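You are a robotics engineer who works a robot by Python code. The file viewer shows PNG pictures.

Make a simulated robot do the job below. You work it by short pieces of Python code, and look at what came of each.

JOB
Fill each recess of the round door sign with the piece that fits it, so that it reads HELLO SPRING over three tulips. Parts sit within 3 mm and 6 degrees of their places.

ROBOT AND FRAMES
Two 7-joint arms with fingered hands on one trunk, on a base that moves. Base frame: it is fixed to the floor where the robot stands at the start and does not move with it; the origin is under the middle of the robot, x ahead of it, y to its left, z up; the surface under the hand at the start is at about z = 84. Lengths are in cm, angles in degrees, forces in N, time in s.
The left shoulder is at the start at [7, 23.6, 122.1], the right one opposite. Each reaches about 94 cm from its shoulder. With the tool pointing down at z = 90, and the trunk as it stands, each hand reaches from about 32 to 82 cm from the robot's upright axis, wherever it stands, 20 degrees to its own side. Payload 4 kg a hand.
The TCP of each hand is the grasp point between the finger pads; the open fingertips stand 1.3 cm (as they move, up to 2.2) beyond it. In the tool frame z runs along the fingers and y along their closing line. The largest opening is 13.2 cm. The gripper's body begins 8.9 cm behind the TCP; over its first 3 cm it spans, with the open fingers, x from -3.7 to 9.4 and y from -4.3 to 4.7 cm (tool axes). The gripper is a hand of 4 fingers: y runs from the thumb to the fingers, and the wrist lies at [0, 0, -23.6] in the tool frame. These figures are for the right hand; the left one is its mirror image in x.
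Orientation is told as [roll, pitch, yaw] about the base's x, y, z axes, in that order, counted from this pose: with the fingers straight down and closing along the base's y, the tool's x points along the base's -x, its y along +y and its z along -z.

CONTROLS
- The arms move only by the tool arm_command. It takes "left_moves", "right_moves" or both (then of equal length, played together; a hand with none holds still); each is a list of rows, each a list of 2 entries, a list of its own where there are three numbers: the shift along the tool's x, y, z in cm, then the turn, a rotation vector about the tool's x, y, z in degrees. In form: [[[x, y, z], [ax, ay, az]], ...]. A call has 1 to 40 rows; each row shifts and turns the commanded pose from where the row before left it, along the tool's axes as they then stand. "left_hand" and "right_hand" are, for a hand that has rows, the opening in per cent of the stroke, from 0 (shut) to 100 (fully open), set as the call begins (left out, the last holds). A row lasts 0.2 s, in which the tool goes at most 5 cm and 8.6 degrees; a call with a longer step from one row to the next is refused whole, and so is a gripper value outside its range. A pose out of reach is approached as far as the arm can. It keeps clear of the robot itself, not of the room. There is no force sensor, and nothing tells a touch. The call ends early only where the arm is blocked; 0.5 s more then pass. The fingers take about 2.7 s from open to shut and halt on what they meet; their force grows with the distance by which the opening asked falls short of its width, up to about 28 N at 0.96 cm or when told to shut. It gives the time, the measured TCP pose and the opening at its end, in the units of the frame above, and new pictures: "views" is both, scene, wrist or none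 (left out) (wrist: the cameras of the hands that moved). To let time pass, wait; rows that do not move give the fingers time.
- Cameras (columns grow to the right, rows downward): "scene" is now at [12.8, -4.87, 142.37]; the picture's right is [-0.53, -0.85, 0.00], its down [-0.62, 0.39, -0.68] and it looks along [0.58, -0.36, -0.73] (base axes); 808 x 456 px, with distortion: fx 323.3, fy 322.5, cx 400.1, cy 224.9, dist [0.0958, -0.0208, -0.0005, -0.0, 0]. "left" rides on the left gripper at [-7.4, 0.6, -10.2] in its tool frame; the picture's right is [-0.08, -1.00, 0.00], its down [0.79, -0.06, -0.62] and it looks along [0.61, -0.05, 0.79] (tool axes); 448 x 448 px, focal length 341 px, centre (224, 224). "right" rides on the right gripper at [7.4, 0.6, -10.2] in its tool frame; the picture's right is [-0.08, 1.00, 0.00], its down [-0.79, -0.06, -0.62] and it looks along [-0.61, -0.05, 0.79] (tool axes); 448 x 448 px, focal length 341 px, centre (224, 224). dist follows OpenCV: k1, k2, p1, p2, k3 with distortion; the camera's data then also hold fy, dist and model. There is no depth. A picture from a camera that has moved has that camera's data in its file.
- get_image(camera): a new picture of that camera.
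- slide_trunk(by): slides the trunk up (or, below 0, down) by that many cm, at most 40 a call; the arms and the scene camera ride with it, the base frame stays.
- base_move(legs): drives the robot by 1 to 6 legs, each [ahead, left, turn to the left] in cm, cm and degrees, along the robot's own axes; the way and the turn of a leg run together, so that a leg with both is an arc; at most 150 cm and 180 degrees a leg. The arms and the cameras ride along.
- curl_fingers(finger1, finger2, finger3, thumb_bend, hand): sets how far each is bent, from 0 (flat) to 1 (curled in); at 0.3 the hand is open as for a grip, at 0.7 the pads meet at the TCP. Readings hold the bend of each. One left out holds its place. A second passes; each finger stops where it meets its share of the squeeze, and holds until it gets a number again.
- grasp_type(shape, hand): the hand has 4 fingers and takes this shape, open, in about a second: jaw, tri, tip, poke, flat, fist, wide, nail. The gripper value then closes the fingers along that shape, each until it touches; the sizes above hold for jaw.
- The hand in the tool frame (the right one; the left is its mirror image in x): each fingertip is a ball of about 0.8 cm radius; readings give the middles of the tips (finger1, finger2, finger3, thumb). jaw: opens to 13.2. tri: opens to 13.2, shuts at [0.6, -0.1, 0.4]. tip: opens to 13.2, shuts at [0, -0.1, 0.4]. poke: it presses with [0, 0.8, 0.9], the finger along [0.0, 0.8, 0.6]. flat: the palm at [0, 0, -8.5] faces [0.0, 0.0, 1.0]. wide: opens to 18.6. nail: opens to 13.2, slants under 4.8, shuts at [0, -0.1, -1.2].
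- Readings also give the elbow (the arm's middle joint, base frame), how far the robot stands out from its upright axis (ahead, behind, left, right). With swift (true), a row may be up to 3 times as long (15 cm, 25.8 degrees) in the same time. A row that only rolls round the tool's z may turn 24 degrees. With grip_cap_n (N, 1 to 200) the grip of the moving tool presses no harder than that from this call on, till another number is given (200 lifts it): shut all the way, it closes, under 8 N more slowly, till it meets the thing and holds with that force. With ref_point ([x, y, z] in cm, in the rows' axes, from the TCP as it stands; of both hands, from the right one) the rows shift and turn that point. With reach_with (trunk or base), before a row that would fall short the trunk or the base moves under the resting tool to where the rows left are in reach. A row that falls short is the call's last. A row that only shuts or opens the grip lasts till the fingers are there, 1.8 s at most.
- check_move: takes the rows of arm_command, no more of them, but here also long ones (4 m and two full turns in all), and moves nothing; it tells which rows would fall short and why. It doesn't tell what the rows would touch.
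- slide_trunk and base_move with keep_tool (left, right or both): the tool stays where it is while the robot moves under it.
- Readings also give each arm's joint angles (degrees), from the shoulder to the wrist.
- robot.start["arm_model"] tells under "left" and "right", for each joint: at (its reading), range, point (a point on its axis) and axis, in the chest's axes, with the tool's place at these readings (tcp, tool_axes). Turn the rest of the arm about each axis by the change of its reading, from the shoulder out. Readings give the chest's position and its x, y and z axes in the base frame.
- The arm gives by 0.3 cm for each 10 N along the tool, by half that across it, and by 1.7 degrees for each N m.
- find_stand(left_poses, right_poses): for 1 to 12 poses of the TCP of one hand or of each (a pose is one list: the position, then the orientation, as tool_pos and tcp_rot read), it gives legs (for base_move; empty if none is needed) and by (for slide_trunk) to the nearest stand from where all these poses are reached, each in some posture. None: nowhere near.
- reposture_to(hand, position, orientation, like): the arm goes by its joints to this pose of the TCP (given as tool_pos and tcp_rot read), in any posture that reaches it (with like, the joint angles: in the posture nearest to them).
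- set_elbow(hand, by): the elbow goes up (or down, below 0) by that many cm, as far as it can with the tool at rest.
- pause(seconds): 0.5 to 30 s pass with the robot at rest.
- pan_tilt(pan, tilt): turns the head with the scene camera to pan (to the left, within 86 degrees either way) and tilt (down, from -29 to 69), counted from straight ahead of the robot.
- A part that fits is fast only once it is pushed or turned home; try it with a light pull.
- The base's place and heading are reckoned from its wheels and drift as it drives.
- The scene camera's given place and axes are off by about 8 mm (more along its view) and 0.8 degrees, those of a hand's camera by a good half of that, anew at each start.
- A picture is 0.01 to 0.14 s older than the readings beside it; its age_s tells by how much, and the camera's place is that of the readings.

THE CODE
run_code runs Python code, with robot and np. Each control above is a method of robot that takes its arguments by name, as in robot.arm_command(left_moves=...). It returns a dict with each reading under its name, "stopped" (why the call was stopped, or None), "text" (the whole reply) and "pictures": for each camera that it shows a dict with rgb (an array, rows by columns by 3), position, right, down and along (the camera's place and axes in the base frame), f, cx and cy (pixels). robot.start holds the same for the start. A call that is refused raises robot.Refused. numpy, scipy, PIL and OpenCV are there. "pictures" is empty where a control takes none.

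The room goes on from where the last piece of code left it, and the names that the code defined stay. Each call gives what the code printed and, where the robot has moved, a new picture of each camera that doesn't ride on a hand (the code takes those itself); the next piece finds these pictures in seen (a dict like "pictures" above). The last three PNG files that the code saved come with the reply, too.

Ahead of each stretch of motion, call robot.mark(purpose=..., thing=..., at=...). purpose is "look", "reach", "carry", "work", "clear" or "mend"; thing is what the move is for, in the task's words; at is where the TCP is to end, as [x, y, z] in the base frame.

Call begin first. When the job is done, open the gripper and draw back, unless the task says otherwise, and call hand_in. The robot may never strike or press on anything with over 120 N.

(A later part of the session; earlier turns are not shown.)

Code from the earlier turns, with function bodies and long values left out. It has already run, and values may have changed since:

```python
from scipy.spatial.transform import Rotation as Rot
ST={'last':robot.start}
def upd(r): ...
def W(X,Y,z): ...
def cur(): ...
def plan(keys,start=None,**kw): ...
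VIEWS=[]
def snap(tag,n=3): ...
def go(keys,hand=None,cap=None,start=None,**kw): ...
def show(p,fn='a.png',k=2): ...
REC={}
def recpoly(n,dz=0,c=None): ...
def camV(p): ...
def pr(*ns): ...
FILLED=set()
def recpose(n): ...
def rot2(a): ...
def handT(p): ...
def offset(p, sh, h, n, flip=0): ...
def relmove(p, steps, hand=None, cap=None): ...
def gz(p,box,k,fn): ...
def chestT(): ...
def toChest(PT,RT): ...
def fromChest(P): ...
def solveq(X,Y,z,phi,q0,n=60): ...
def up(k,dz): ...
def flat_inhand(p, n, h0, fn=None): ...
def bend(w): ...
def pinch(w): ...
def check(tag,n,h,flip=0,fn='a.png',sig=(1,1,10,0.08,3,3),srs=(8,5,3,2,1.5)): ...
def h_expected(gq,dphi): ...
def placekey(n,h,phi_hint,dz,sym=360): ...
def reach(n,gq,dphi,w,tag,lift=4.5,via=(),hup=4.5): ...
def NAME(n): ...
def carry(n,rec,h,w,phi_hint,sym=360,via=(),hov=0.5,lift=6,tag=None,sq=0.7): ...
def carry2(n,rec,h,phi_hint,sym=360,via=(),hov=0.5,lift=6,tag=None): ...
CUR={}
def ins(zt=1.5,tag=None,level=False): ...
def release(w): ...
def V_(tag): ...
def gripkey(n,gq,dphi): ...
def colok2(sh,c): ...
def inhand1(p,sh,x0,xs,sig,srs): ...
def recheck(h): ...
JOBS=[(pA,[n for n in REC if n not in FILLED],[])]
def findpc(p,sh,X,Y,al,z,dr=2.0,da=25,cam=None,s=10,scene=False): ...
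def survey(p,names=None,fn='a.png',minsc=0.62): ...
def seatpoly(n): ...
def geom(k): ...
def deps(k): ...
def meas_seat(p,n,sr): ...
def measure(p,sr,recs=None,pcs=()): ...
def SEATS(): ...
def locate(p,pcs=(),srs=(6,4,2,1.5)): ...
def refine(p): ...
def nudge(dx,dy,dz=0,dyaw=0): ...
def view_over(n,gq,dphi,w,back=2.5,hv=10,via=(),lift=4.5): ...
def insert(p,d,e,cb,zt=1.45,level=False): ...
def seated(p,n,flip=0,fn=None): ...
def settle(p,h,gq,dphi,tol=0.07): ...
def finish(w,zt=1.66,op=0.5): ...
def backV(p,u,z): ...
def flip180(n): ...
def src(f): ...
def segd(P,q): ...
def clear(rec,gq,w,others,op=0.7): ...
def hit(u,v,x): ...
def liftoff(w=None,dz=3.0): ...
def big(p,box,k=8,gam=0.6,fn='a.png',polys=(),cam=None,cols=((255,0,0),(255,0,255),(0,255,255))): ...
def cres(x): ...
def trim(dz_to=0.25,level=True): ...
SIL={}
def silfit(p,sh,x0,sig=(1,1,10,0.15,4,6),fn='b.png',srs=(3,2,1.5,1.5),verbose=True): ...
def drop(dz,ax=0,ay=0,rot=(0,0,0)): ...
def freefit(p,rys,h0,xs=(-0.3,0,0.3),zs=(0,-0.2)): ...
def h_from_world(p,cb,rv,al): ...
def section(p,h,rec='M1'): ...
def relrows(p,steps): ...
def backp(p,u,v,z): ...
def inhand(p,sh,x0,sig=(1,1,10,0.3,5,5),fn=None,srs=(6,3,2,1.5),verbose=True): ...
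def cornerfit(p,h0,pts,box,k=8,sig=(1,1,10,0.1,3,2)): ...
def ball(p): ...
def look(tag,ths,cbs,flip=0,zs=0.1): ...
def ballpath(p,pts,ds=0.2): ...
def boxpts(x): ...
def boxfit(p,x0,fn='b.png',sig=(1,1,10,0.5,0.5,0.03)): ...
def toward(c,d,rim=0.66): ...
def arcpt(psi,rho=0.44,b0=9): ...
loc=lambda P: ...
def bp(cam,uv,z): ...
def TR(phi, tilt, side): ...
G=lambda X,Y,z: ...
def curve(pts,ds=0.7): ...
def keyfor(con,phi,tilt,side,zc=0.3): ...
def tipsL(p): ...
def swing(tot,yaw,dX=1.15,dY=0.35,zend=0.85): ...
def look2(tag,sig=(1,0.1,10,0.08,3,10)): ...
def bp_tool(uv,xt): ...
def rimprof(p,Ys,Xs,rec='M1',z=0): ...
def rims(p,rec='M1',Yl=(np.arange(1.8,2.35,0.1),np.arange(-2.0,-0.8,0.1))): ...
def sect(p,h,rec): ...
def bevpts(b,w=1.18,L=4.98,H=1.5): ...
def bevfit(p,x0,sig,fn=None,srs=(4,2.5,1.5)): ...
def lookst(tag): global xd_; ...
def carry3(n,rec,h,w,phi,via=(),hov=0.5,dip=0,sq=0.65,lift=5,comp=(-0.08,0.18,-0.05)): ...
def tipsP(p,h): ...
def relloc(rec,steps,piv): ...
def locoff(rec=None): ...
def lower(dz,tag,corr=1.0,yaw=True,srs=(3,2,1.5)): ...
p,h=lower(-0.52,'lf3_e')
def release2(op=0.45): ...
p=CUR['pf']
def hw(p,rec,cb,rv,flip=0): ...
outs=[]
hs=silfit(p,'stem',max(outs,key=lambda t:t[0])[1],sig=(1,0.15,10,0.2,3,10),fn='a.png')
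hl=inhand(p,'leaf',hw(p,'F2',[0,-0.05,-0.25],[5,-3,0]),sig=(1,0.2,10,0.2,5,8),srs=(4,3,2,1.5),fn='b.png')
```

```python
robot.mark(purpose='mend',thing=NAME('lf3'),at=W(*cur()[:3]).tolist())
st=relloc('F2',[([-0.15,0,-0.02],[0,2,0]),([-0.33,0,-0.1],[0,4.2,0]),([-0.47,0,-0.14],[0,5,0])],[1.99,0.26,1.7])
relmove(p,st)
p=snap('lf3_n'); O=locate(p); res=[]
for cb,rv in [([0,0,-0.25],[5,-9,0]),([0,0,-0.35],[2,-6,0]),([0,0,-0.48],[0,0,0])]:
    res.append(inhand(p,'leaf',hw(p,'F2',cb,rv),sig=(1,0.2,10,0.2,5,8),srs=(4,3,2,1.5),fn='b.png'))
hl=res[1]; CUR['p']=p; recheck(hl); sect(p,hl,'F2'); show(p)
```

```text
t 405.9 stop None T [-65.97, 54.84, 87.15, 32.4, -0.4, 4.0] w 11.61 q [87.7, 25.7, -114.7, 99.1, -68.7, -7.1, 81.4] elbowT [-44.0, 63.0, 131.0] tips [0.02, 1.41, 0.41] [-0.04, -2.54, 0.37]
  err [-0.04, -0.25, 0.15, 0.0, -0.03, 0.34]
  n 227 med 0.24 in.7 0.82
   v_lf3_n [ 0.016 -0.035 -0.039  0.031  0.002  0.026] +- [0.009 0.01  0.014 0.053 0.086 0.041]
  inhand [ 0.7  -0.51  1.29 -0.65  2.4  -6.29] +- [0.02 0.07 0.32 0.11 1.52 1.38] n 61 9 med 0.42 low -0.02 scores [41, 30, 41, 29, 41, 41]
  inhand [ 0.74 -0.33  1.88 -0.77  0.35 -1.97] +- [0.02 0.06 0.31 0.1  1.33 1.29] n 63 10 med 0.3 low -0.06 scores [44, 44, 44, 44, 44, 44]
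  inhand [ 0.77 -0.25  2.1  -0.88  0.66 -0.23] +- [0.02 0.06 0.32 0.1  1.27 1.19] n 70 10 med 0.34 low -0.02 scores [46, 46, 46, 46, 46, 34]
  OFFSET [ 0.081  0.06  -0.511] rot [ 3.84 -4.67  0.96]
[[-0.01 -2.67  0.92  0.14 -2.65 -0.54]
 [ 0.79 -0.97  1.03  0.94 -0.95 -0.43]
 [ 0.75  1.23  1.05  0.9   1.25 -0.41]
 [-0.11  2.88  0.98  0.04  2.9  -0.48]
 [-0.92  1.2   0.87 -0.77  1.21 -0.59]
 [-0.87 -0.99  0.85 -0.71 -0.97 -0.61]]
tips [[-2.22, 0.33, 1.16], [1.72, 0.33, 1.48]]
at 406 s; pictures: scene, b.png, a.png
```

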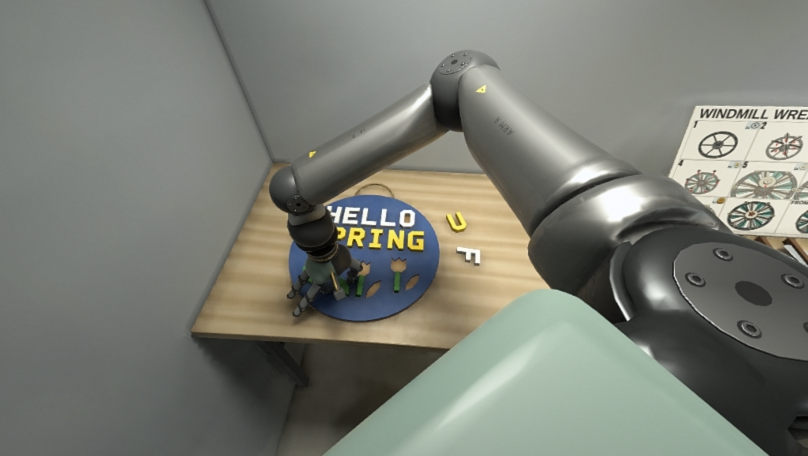

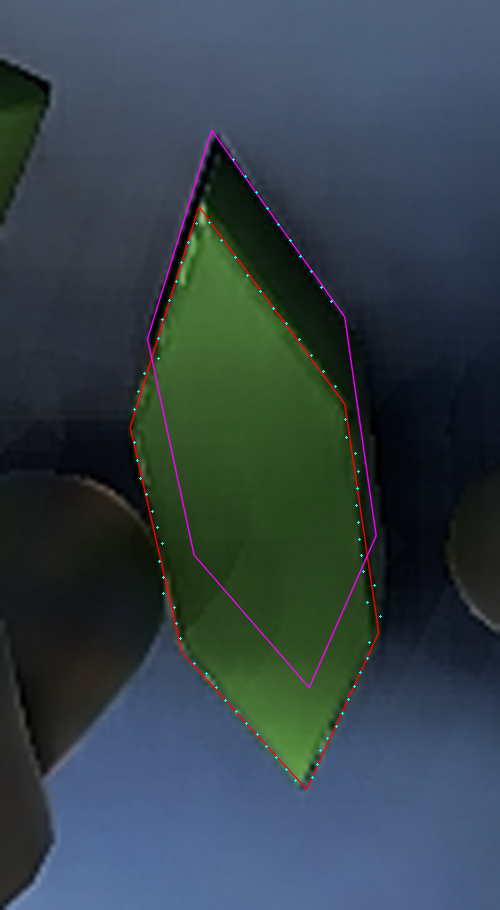

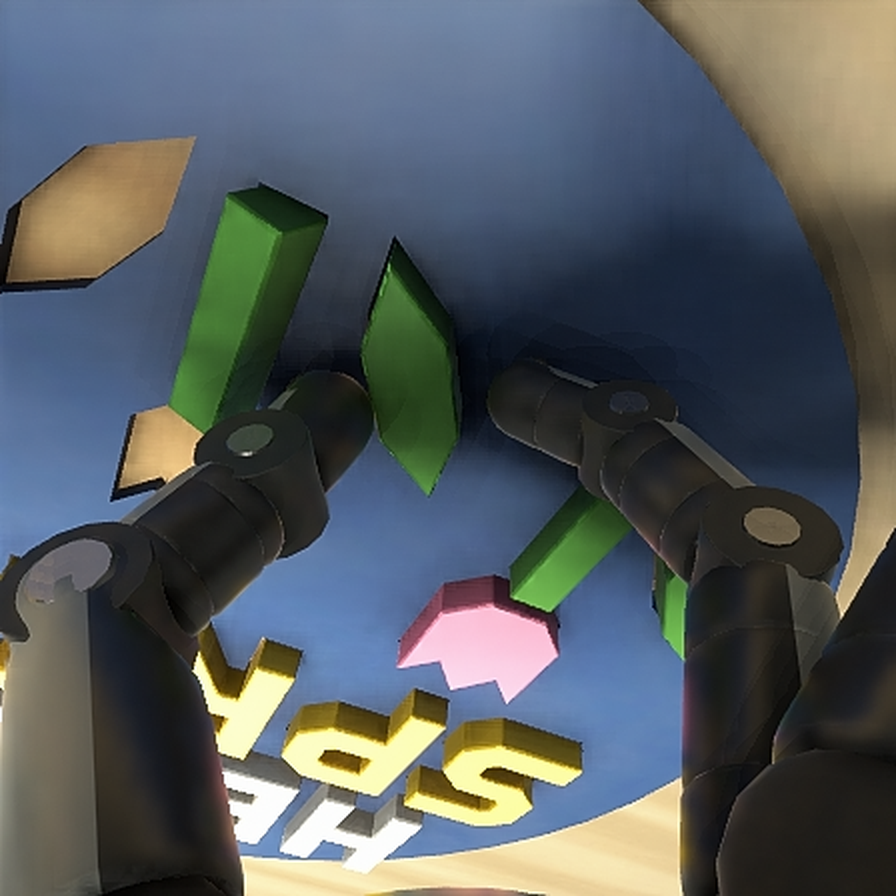

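```python
seated(p,'F2')
CUR['n']='lf3'; liftoff(dz=2.3)
P2,a2=recpose('M2'); Q2=Rot.from_euler('z',a2,degrees=True).as_matrix()
k=np.r_[P2+Q2@np.array([0.1,-0.05,1.5]),a2+90,0,-3]
robot.mark(purpose='mend',thing='tulip stem',at=W(*k[:3]).tolist()); k[:3]+=[-0.06,0.2,-0.05]
go([up(k,2.4),k],hand=5.95/13.2*100,start=ST['cmd'],blend=1.2,amax=1.0)
p=snap('st2_m'); O=locate(p)
hs=silfit(p,'stem',hw(p,'M2',[-0.13,-0.03,-0.23],[0,20,0]),sig=(1,0.15,10,0.2,5,10),fn='b.png'); print(offset(p,'stem',hs,'M2')[:2]); sect(p,hs,'M2'); print('tips in piece',tipsP(p,hs).round(2).tolist(),p['tips'][1::2])
seated(p,'F2'); show(p)
```

```text
seated F2 dX,dY,dal,dz,rx,ry [-0.03 -0.01  0.68 -0.03 -0.45  0.76] +- [0.01 0.05 0.34 0.08 1.62 1.92] n 70 of 70 med 0.27
t 406.9 stop None T [-65.78, 54.89, 89.4, 32.6, -0.4, 3.9] w 11.61 q [89.1, 26.3, -113.6, 100.8, -70.3, -6.2, 82.3] elbowT [-43.0, 63.0, 133.0] tips [0.02, 1.41, 0.41] [0.09, -2.53, 0.31]
  err [0.15, -0.21, 0.1, 0.2, -0.03, 0.24] 3 rows
t 410.1 stop None T [-61.51, 55.45, 86.81, 91.2, 0.1, -2.5] w 5.9 q [90.1, 34.4, -121.5, 104.8, -58.7, -5.2, 17.9] elbowT [-39.0, 64.0, 133.0] tips [-0.03, 3.85, 0.47] [0.03, -3.84, 0.45]
  err [0.12, -0.25, -0.01, -0.2, 0.1, 0.5] 13 rows
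  n 180 med 0.11 in.7 0.97
   v_st2_m [-0.031  0.038 -0.019  0.003 -0.016 -0.021] +- [0.007 0.007 0.017 0.098 0.073 0.06 ]
  silfit [  0.08  -0.31 -88.58  -0.39  24.51  -0.55] +- [0.02 0.02 0.65 0.03 0.34 1.78] n 166 of 168 med 0.26 inner -0.12
(array([-0.1701115 , -0.00273332, -0.25615836]), array([-2.20292994, 24.28176244,  0.65376849]))
[[-0.06 -2.43  1.39 -0.67 -2.47  0.05]
 [ 1.   -2.42  0.91  0.4  -2.46 -0.43]
 [ 0.92  2.53  0.78  0.31  2.49 -0.56]
 [-0.15  2.53  1.26 -0.75  2.48 -0.07]]
tips [[0.08, -3.88, 1.17], [0.17, 3.8, 0.85]]
tips in piece [[-0.38, -3.92, -0.18], [-0.13, 3.77, -0.21]] [[-0.03  3.85  0.47]
 [ 0.03 -3.84  0.45]]
  seated F2 dX,dY,dal,dz,rx,ry [-0.02 -0.01  1.52  0.04 -0.15 -2.38] +- [0.06 0.02 1.02 0.06 1.07 1.  ] n 66 of 70 med 0.13
at 410 s; pictures: scene, b.png, a.png
```

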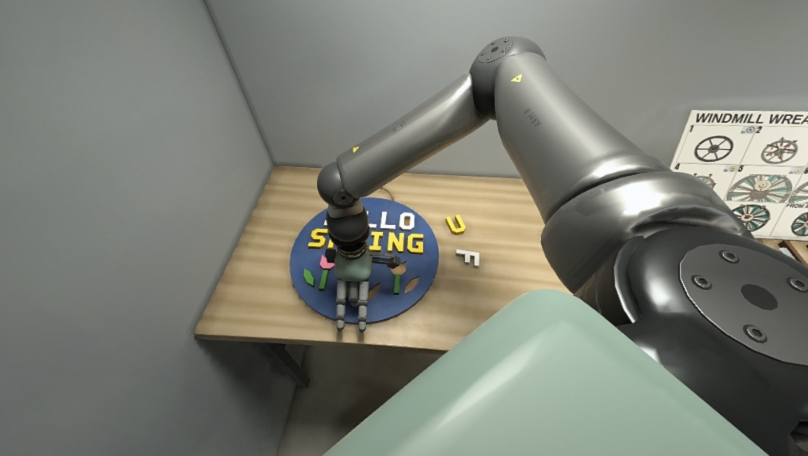

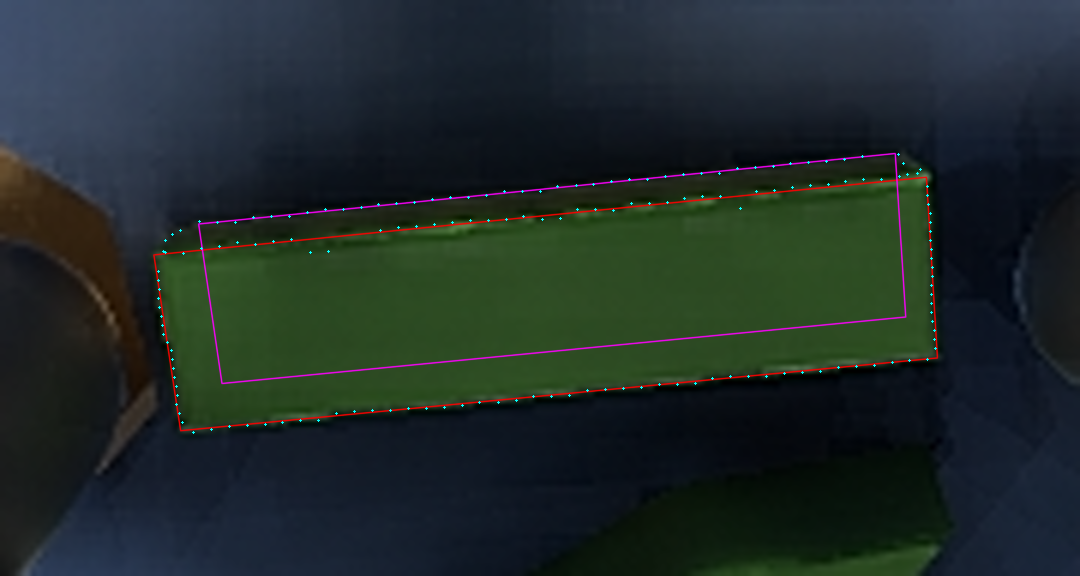

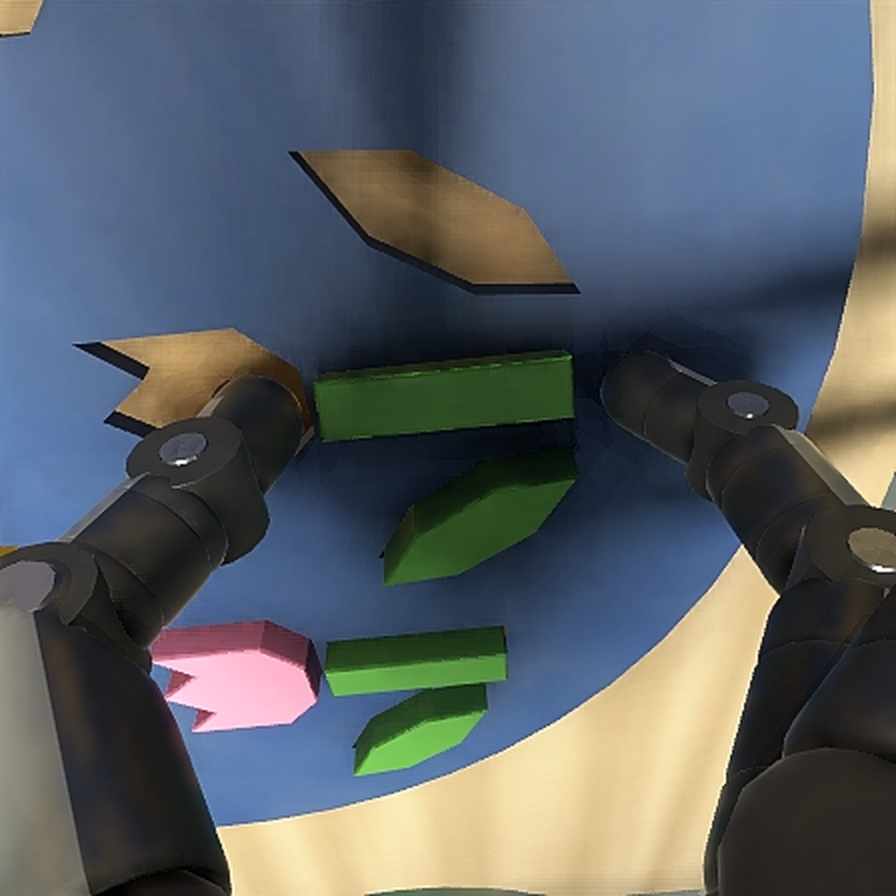

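```python
FILLED.add('F2')
pinch(4.4)
p=snap('st2_m2'); O=locate(p)
hs=silfit(p,'stem',hw(p,'M2',[-0.13,-0.03,-0.23],[0,22,0]),sig=(1,0.15,10,0.1,5,10),fn='b.png'); print(offset(p,'stem',hs,'M2')[:2]); sect(p,hs,'M2'); t0=handT(p)[1]
relmove(p,relloc('M2',[([0.05,0,0.08],[0,0,0]),([0.14,0,0.12],[0,0,0])],[0,0,0]))
p=snap('st2_m3'); O=locate(p); print('hand moved',((handT(p)[1]-t0)@Q2).round(3))
hs2=silfit(p,'stem',hs,sig=(1,0.15,10,0.05,5,10),fn='a.png'); print((hs2-hs).round(2),offset(p,'stem',hs2,'M2')[:2]); sect(p,hs2,'M2')
```

```text
pinch t 412.0 [0.0, 0.56, 0.0, 0.56] gap 4.65 [0.09 3.08 0.42] [ 0.02 -3.33  0.39]
  n 226 med 0.17 in.7 0.89
   v_st2_m2 [0.001 0.035 0.07  0.056 0.049 0.007] +- [0.007 0.007 0.014 0.092 0.065 0.059]
  silfit [ -0.01  -0.39 -89.03  -0.32  22.66  -1.88] +- [0.05 0.03 0.89 0.05 0.38 2.31] n 126 of 170 med 0.15 inner 0.3
(array([-0.11126248, -0.0698597 , -0.17428143]), array([-0.82594258, 22.51639083,  0.26902711]))
[[-0.08 -2.53  1.42 -0.65 -2.54  0.06]
 [ 1.   -2.53  0.97  0.43 -2.53 -0.39]
 [ 0.97  2.43  0.95  0.41  2.42 -0.4 ]
 [-0.11  2.43  1.4  -0.67  2.42  0.04]]
tips [[0.14, -3.13, 1.22], [0.1, 3.28, 0.97]]
t 412.5 stop None T [-61.54, 55.35, 87.08, 91.2, 0.1, -2.5] w 12.45 q [90.3, 34.6, -121.4, 105.2, -58.9, -5.3, 18.1] elbowT [-38.0, 64.0, 133.0] tips [0.09, 3.08, 0.42] [0.02, -3.33, 0.39]
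  err [-0.04, -0.35, 0.14, -0.2, 0.1, 0.5]
  n 214 med 0.16 in.7 0.9
   v_st2_m3 [ 0.023  0.069 -0.018  0.075  0.022  0.038] +- [0.007 0.007 0.014 0.096 0.068 0.061]
hand moved [ 0.116 -0.013  0.147]
  silfit [ -0.02  -0.4  -89.11  -0.33  24.21  -2.52] +- [0.06 0.03 1.   0.04 0.37 2.73] n 116 of 170 med 0.18 inner 0.16
[-0.01 -0.02 -0.08 -0.01  1.55 -0.64] (array([-0.01479707, -0.07301656, -0.01784437]), array([-0.27792171, 24.0889562 ,  0.18439319]))
[[ 0.05 -2.55  1.55 -0.55 -2.54  0.21]
 [ 1.11 -2.55  1.07  0.51 -2.54 -0.27]
 [ 1.1   2.41  1.1   0.5   2.42 -0.24]
 [ 0.04  2.41  1.58 -0.56  2.41  0.24]]
tips [[0.26, -3.14, 1.36], [0.21, 3.27, 1.12]]
at 413 s; pictures: scene, b.png, a.png
```

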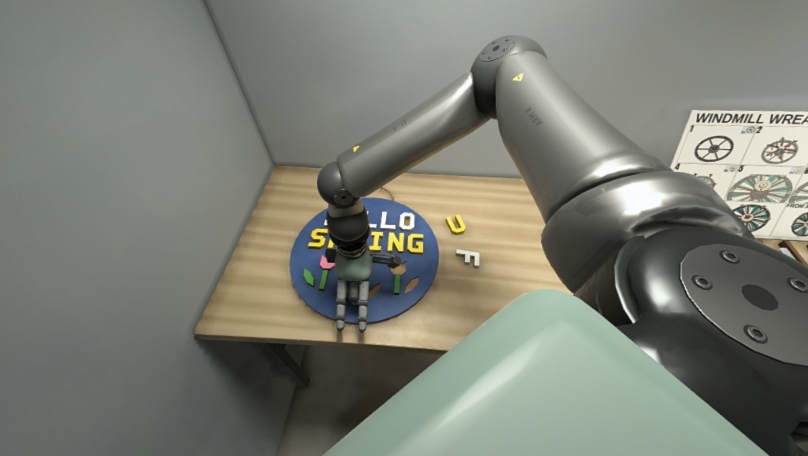

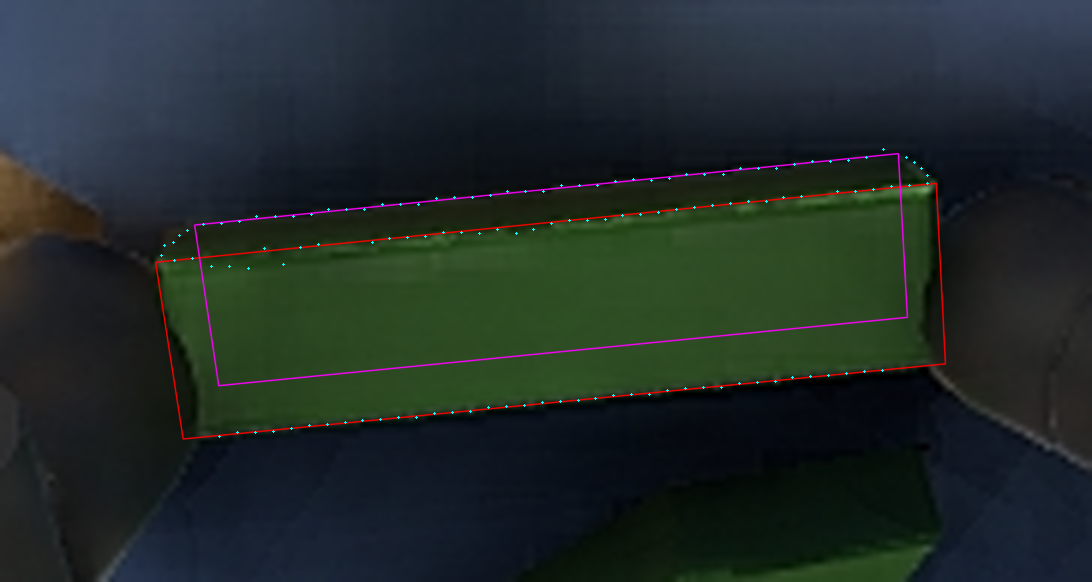

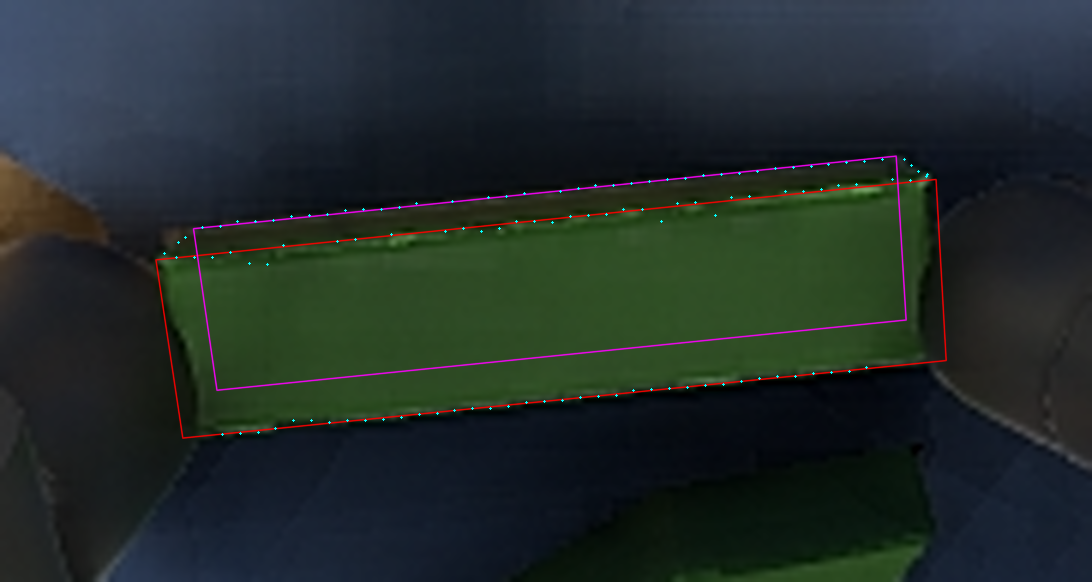

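```python
t0=handT(p)[1]
relmove(p,relloc('M2',[([0,0.01,0],[0,-2,0]),([0,0.02,0],[0,-6,0]),([0,0.03,0],[0,-10.5,0]),([0,0.04,-0.02],[0,-14,0]),([0,0.04,-0.06],[0,-15,0])],[0.64,0,0]))
p=snap('st2_m4'); O=locate(p); print('hand moved',((handT(p)[1]-t0)@Q2).round(3))
hs3=silfit(p,'stem',hs2,sig=(1,0.15,10,0.05,8,10),fn='b.png'); print((hs3-hs2).round(2),offset(p,'stem',hs3,'M2')[:2]); sect(p,hs3,'M2'); sect(p,hs2,'M2')
R,t=handT(p); big(p,(140,150,305,235),k=7,gam=0.55,fn='a.png',polys=[recpoly('M2')],cam=camV(p))
```

```text
t 413.8 stop None T [-61.81, 55.49, 86.89, 91.4, 14.8, -2.6] w 12.49 q [89.5, 20.9, -122.1, 91.4, -70.7, 6.2, 19.6] elbowT [-46.0, 62.0, 133.0] tips [0.09, 3.08, 0.42] [0.02, -3.33, 0.39]
  err [0.1, -0.24, 0.18, -0.14, -0.2, 0.37]
  n 186 med 0.19 in.7 0.9
   v_st2_m4 [-0.054  0.015 -0.068  0.044  0.073  0.028] +- [0.007 0.008 0.013 0.109 0.068 0.054]
hand moved [-0.412 -0.027 -0.175]
  silfit [  0.01  -0.4  -89.52  -0.37  25.14  -3.97] +- [0.07 0.03 1.09 0.04 0.36 3.16] n 124 of 169 med 0.23 inner 0.16
[ 0.03  0.01 -0.42 -0.04  0.93 -1.45] (array([-0.01903138, -0.03960553, -0.22566791]), array([ 1.26453199, 10.42205166,  0.11396415]))
[[-0.34 -2.55  1.26 -0.6  -2.51 -0.18]
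 [ 0.81 -2.54  1.05  0.55 -2.5  -0.4 ]
 [ 0.81  2.41  1.18  0.55  2.45 -0.26]
 [-0.34  2.41  1.39 -0.6   2.44 -0.05]]
tips [[-0.07, -3.17, 1.23], [-0.08, 3.24, 0.96]]
[[-0.33 -2.58  1.35 -0.57 -2.58 -0.1 ]
 [ 0.83 -2.57  1.16  0.58 -2.57 -0.29]
 [ 0.79  2.39  1.17  0.55  2.39 -0.28]
 [-0.36  2.38  1.36 -0.6   2.38 -0.09]]
tips [[-0.07, -3.17, 1.23], [-0.08, 3.24, 0.96]]
at 414 s; pictures: scene, b.png, a.png
```

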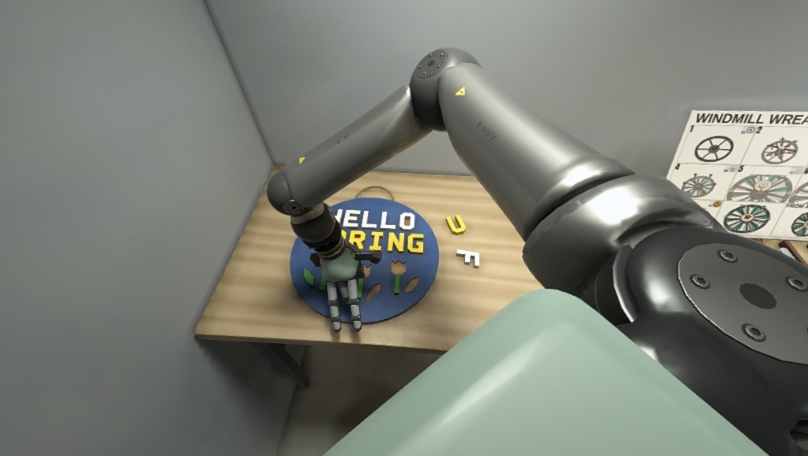

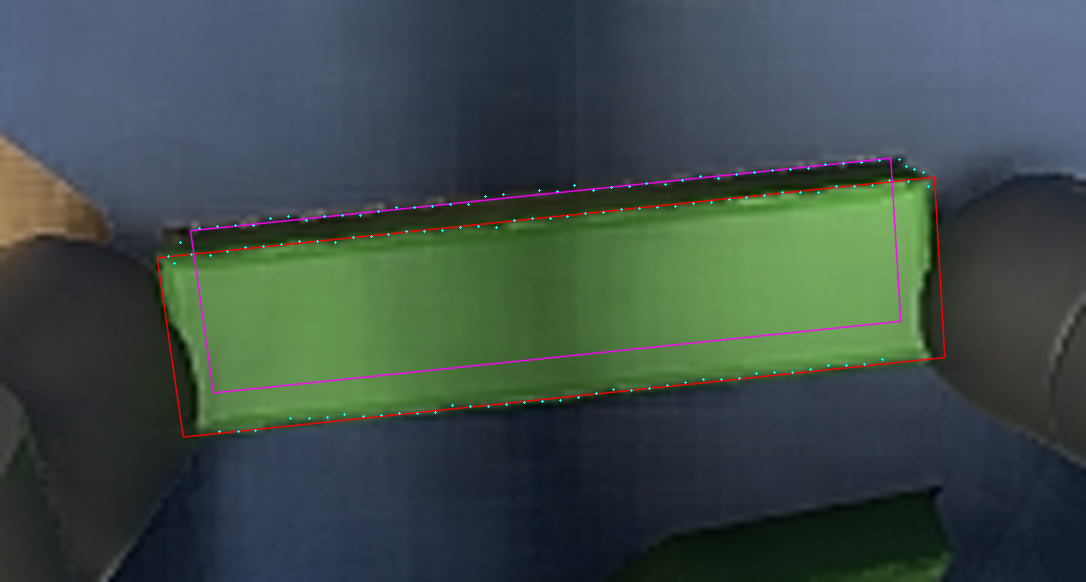

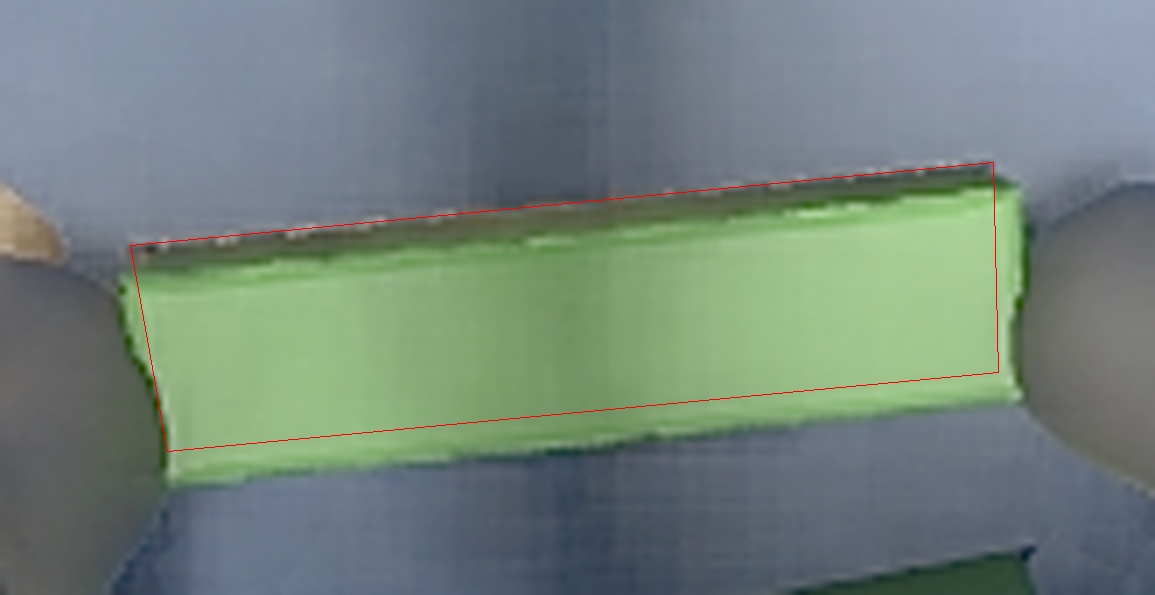

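```python
CUR.update(n='st2',rec='M2',p=p,flip=0,h=hs3)
ok=release(5.76); seated(CUR['pf'],'F2')
```

```text
pinch t 415.6 [0.0, 0.52, 0.0, 0.52] gap 6.02 [-0.04  3.81  0.5 ] [-0.02 -3.97  0.3 ]
  n 186 med 0.19 in.7 0.89
   v_st2_f195 [-0.038  0.049 -0.116  0.048  0.07   0.027] +- [0.007 0.007 0.013 0.108 0.07  0.054]
  hand moved [ 0.038  0.028 -0.061]
  seated M2 dX,dY,dal,dz,rx,ry [-0.06 -0.02  0.62 -0.09 -1.34  1.28] +- [0.02 0.02 0.89 0.05 2.37 1.8 ] n 76 of 76 med 0.19
  SEATED
  seated F2 dX,dY,dal,dz,rx,ry [ 0.   -0.02  0.82  0.   -0.7  -0.21] +- [0.05 0.02 0.99 0.09 1.49 1.56] n 70 of 70 med 0.17
at 416 s; pictures: scene, b.png, a.png
```

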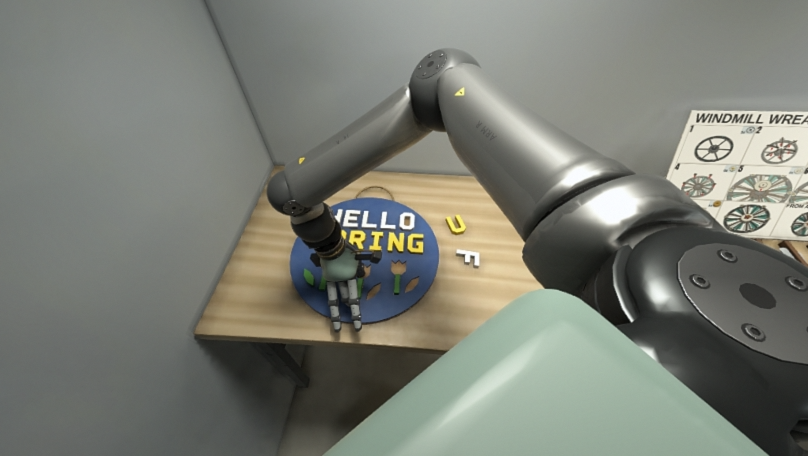

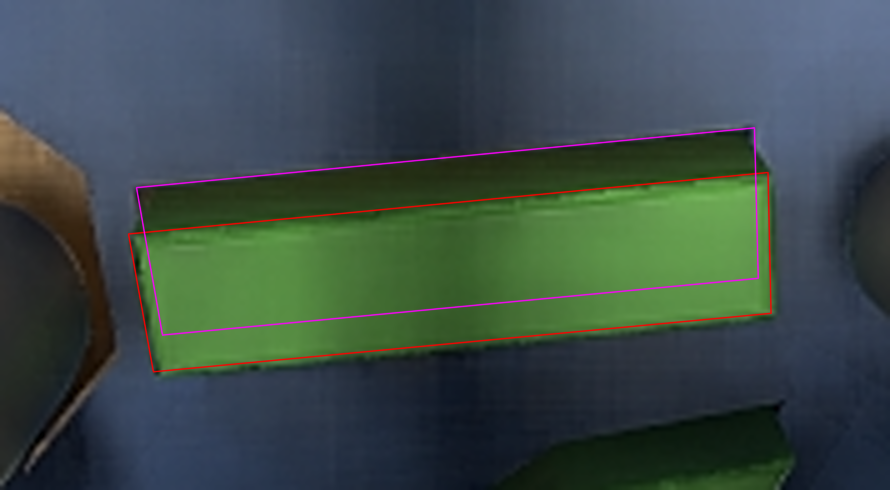

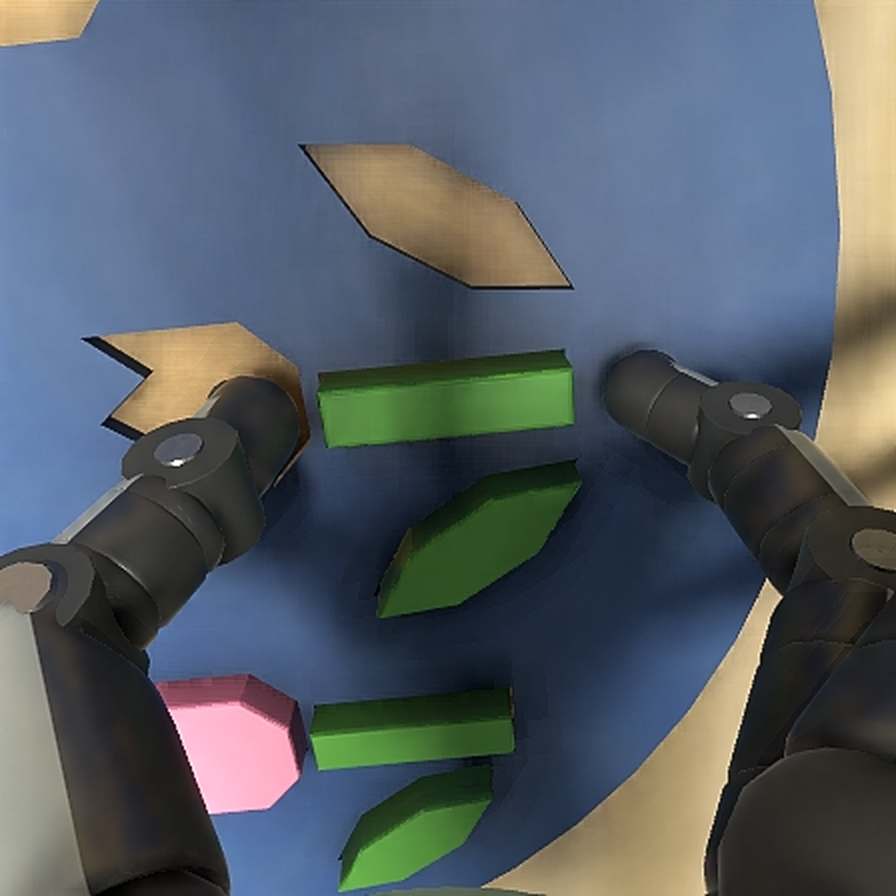

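```python
JOBS[:]=[(j[0],j[1],[s for s in j[2] if s!='#M2']) for j in JOBS]
refine(CUR['pf']); pr('sign','q_M2','q_F2','p_tu3')
GZ=0.42; SIDE=-2.0; PX=0.03
k=gripkey('tu3',(0.15,0.25),0); c=ST['cmd'].copy()
for via in ([],[np.r_[-36,58,c[2]+5,100,3,-2]]):
    rows,A=plan([up(c,4.5)]+via+[up(k,4.5),k],start=c,blend=3.5,amax=1.4); t=robot.check_move(right_moves=rows)['text']; print(k.round(2),len(rows),t)
```

```text
n 9896 med 0.12 in.7 0.94
   sign [-61.925  66.152   1.405  85.378] +- [0.018 0.018 0.034 0.017]
   q_M2 [-0.03  -0.024  0.094] +- [0.018 0.027 0.326]
   q_F2 [-0.008 -0.018  0.161] +- [0.019 0.023 0.388]
   p_tu3 [-25.259  49.532 103.505] +- [0.056 0.04  0.681]
[-25.53  49.59  85.76 103.51   0.    -2.  ] 14 every row is in reach
right fingertips at the last pose, as now bent (base frame): [[40.2, -20.1, 87.5], [46.6, -22.7, 85.4], [43.2, -16.7, 87.5], [52.6, -27.7, 85.4]]
[-25.53  49.59  85.76 103.51   0.    -2.  ] 14 every row is in reach
right fingertips at the last pose, as now bent (base frame): [[40.2, -20.1, 87.5], [46.6, -22.7, 85.4], [43.2, -16.7, 87.5], [52.6, -27.8, 85.4]]
at 416 s; pictures: scene
```

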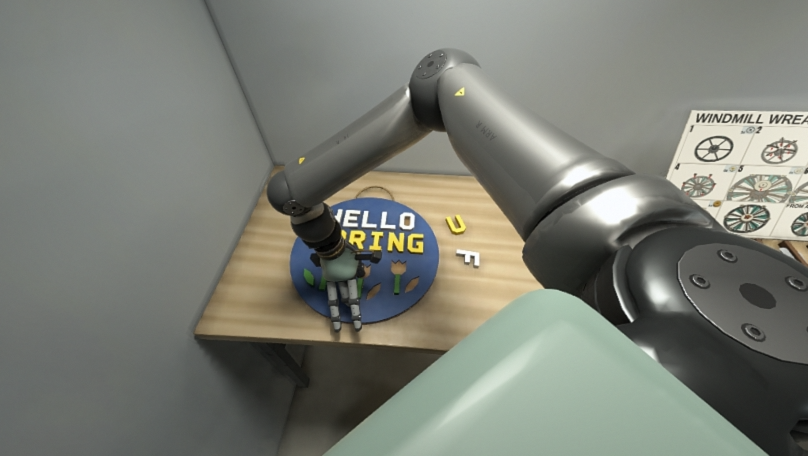

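```python
liftoff(dz=2.5)
p,h=reach('tu3',(0.15,0.25),0,4.6,'tu3_b',lift=2.0)
print(h.round(2),p['tips'])
```

```text
t 416.8 stop None T [-61.79, 55.45, 89.29, 91.4, 14.8, -2.6] w 13.15 q [91.9, 22.1, -120.8, 93.9, -72.8, 7.4, 20.4] elbowT [-45.0, 62.0, 134.0] tips [-0.04, 3.81, 0.5] [-0.02, -3.97, 0.3]
  err [0.12, -0.28, 0.08, -0.14, -0.2, 0.37] 3 rows
t 420.6 stop None T [-25.58, 49.4, 85.78, 103.4, 0.1, -1.9] w 4.55 q [82.7, 102.5, -131.5, 133.5, -51.1, -28.5, -42.5] elbowT [-2.0, 48.0, 134.0] tips [0.03, 3.14, 0.45] [-0.03, -3.13, 0.33]
  err [-0.05, -0.2, 0.02, -0.11, 0.1, 0.1] 13 rows
  inhand [ 0.07 -0.31  0.56 -0.36  0.32 -1.82] +- [0.01 0.02 0.31 0.03 0.42 0.43] n 82 19 med 0.23 low -0.07 scores [78, 77, 78, 64, 78, 78]
  vs expected [ 0.19 -0.06  0.56  0.06  0.32  0.18]
[ 0.07 -0.31  0.56 -0.36  0.32 -1.82] [[ 2.29 10.08 -0.96]
 [ 0.03  3.14  0.45]
 [-2.22 10.04 -0.98]
 [-0.03 -3.13  0.33]]
at 421 s; pictures: scene, b.png, a.png
```

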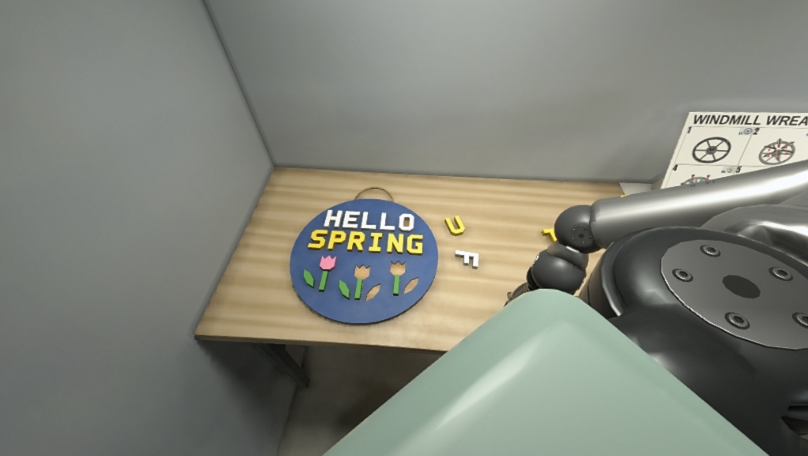

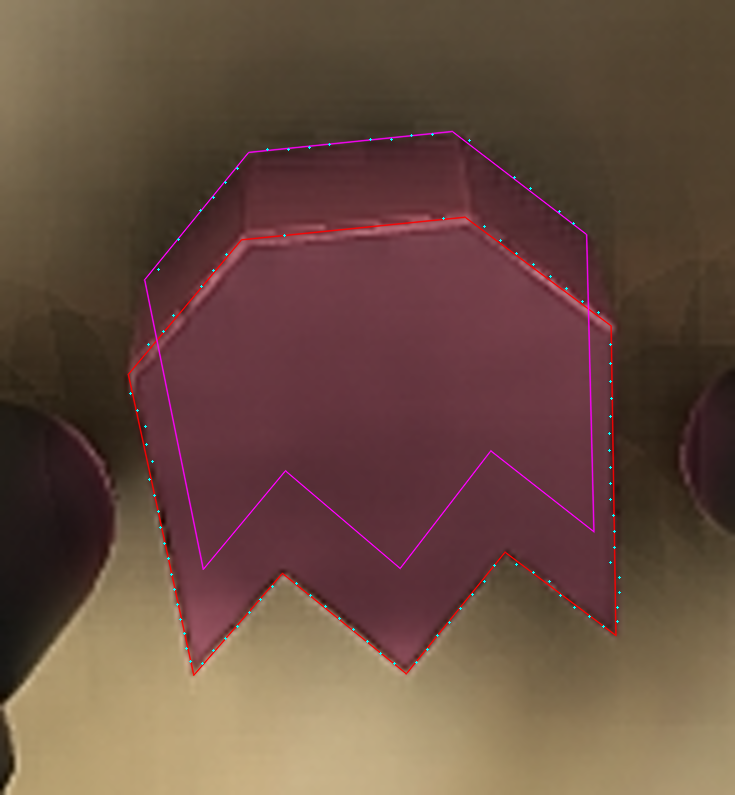

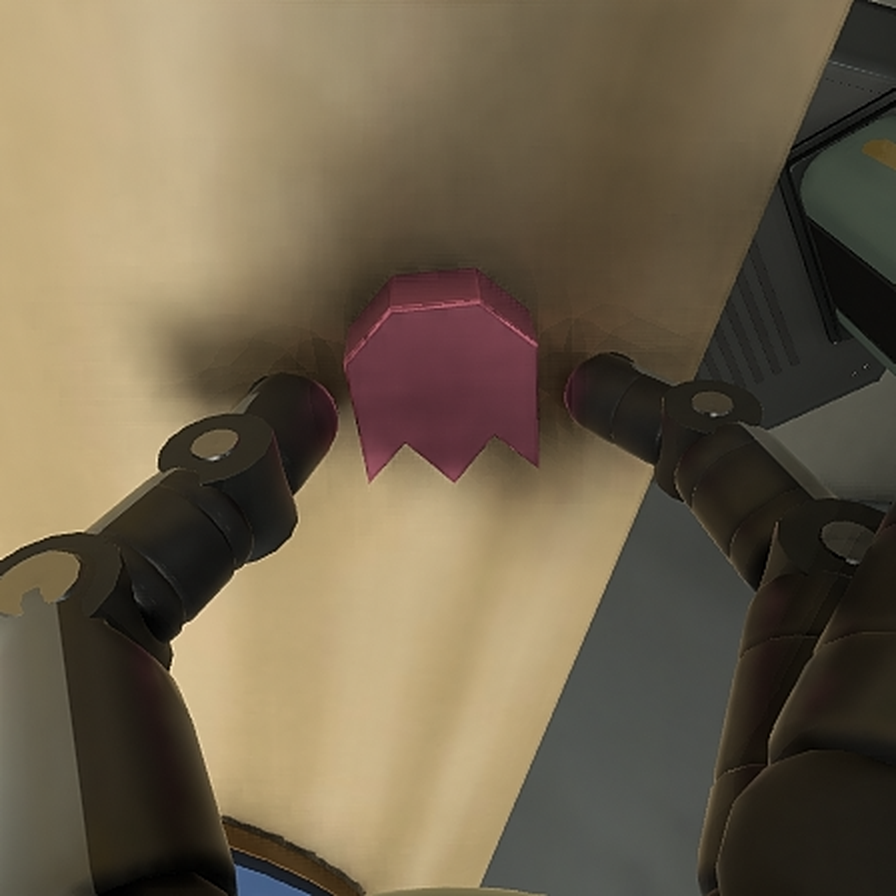

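```python
carry3('tu3','T2',h,3.57,1,via=[np.r_[-40,57,91,60,0,-2]],hov=0.45,dip=0,sq=0.7,comp=(-0.08,0.22,-0.05)); print(*[v.round(2) for v in locoff()])
```

```text
pinch t 421.9 [0.0, 0.6, 0.0, 0.61] gap 3.16 [0.01 2.4  0.55] [ 0.05 -2.52  0.41]
  inhand [-0.08 -0.39  0.96 -0.42  0.68 -0.96] +- [0.01 0.02 0.36 0.03 0.77 0.82] n 72 20 med 0.22 low 0.03 scores [72, 70, 15, 72, 72, 72]
place [-61.8   61.21  87.66   0.45   0.68  -0.96] 0.0
t 426.6 stop None T [-61.55, 60.95, 87.75, 0.4, 0.3, -1.2] w 11.62 q [81.3, 40.7, -105.3, 98.4, -68.8, -9.6, 97.2] elbowT [-35.0, 64.0, 129.0] tips [0.01, 2.43, 0.48] [0.05, -2.52, 0.41]
  err [0.25, -0.25, 0.09, -0.05, -0.38, -0.24] 18 rows
  n 524 med 0.2 in.7 0.86
   v_tu3_d [-0.117 -0.001 -0.004  0.052  0.066  0.071] +- [0.004 0.006 0.008 0.038 0.045 0.021]
  inhand [-0.03 -0.36  0.73 -0.39  0.44 -0.92] +- [0.01 0.02 0.42 0.03 0.71 0.83] n 72 25 med 0.23 low -0.0 scores [79, 79, 79, 79, 79, 79]
  OFFSET [0.036 0.053 0.498] rot [ 0.23  0.34 -0.16] tcp over sign 2.36 idle [0.0, 0.0]
[[-0.74 -1.96  1.96 -0.75 -1.96  0.49]
 [ 0.83 -1.97  1.95  0.82 -1.96  0.48]
 [ 1.82 -0.99  1.95  1.81 -0.98  0.48]
 [ 1.84  1.98  1.97  1.83  1.98  0.5 ]
 [ 0.95  0.99  1.97  0.94  1.    0.5 ]
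 [ 0.05  2.18  1.98  0.04  2.19  0.51]
 [-0.86  0.99  1.98 -0.86  1.    0.51]
 [-1.73  1.98  1.99 -1.74  1.98  0.52]
 [-1.74 -0.98  1.97 -1.75 -0.98  0.5 ]]
tips [[-2.35, 0.43, 1.93], [2.6, 0.32, 1.89]]
[0.04 0.05 0.5 ] [ 0.24  0.34 -0.16]
at 427 s; pictures: scene, b.png, a.png
```

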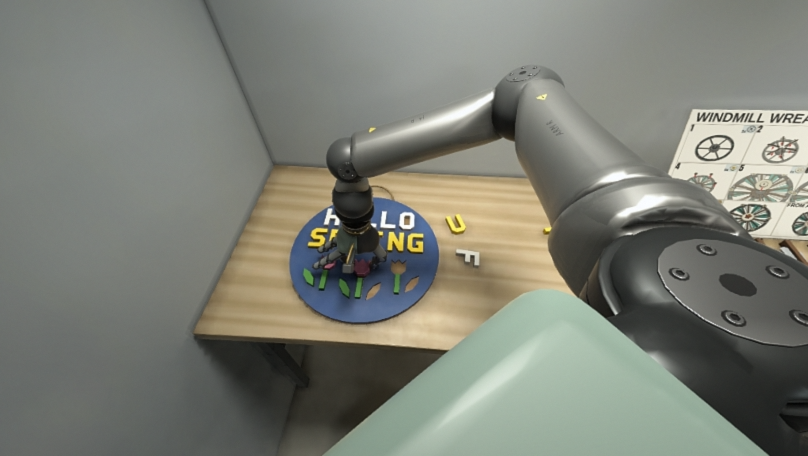

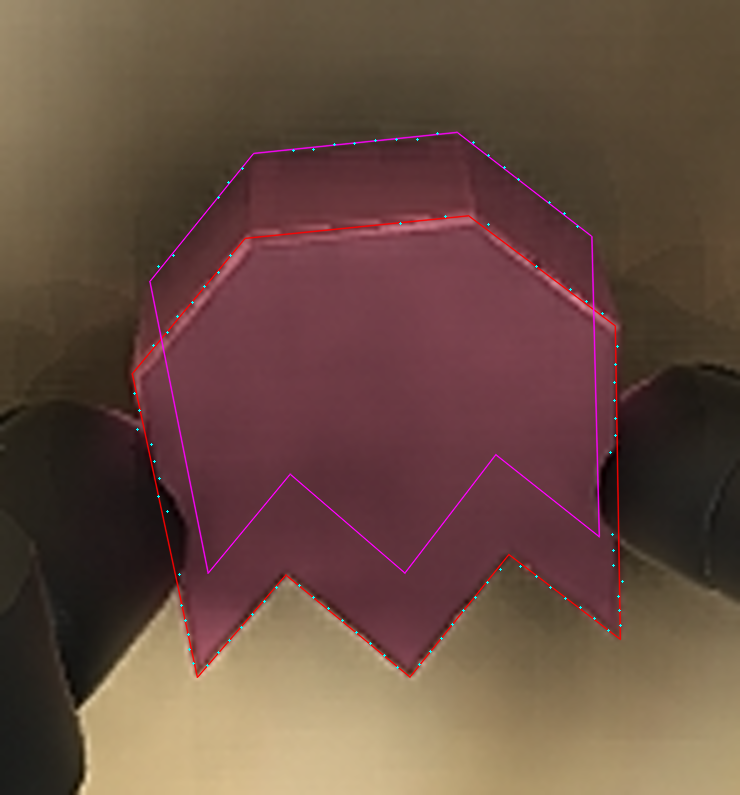

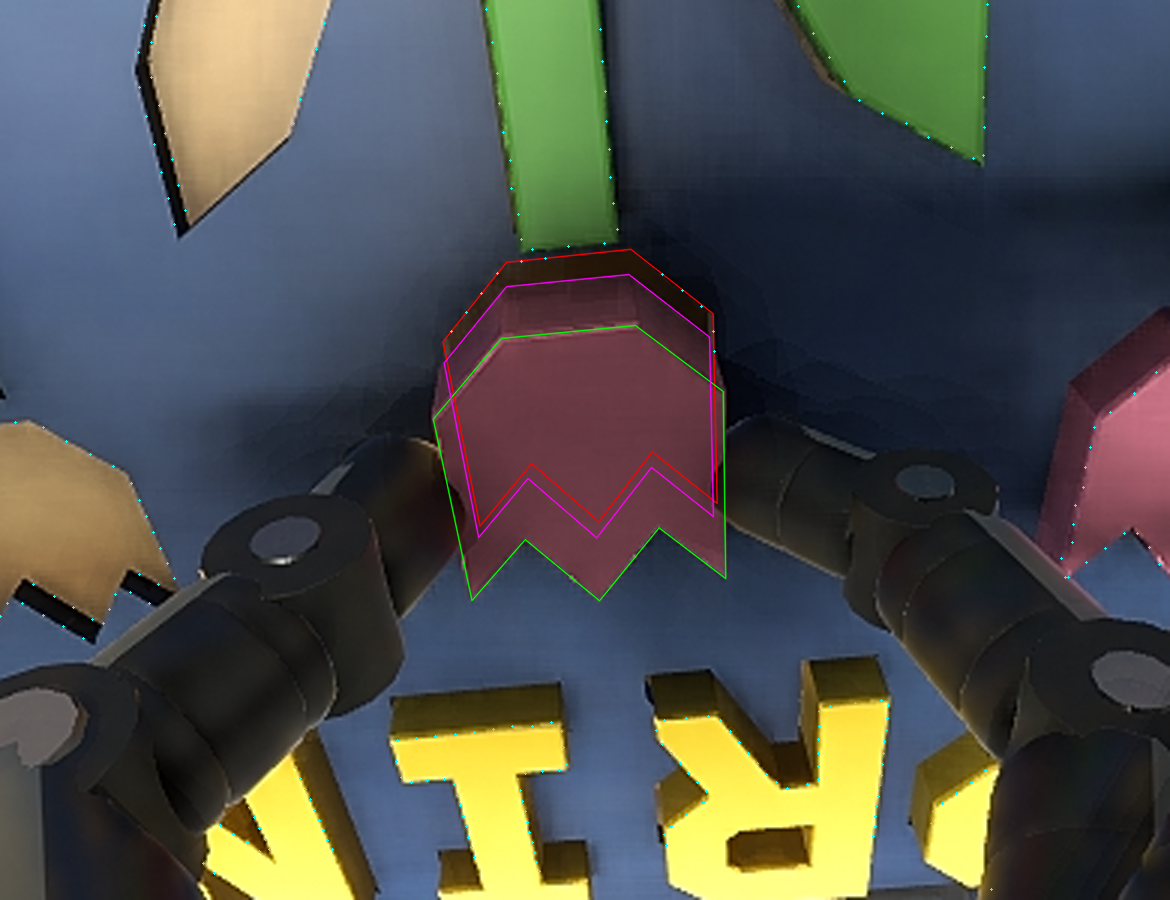

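```python
p,h=lower(-0.71,'tu3_e')
```

```text
t 427.4 stop None T [-61.83, 60.95, 87.04, 0.4, 0.3, -1.2] w 11.66 q [81.4, 40.1, -106.8, 97.7, -67.3, -9.5, 97.0] elbowT [-35.0, 64.0, 129.0] tips [0.01, 2.43, 0.48] [0.05, -2.52, 0.41]
  err [0.01, -0.2, 0.09, -0.05, -0.38, -0.24]
  n 474 med 0.23 in.7 0.84
   v_tu3_e [ 0.031  0.034  0.065 -0.004  0.073  0.062] +- [0.004 0.006 0.008 0.038 0.047 0.021]
  inhand [-0.03 -0.37  0.7  -0.38  0.55 -0.74] +- [0.01 0.02 0.43 0.03 0.65 0.91] n 79 22 med 0.3 low -0.05 scores [65, 65, 65, 65, 65, 65]
  OFFSET [-0.043  0.06  -0.129] rot [ 0.32  0.5  -0.23] tcp over sign 1.72 idle [0.0, 0.0]
  hand moved [-0.075  0.013 -0.639] in-hand change [-0.   -0.01 -0.03  0.01  0.1   0.18]
  offset with the old in-hand pose [-0.038  0.066 -0.142]
  local [-0.04  0.06 -0.13] [ 0.34  0.5  -0.23]
at 427 s; pictures: scene, a.png
```

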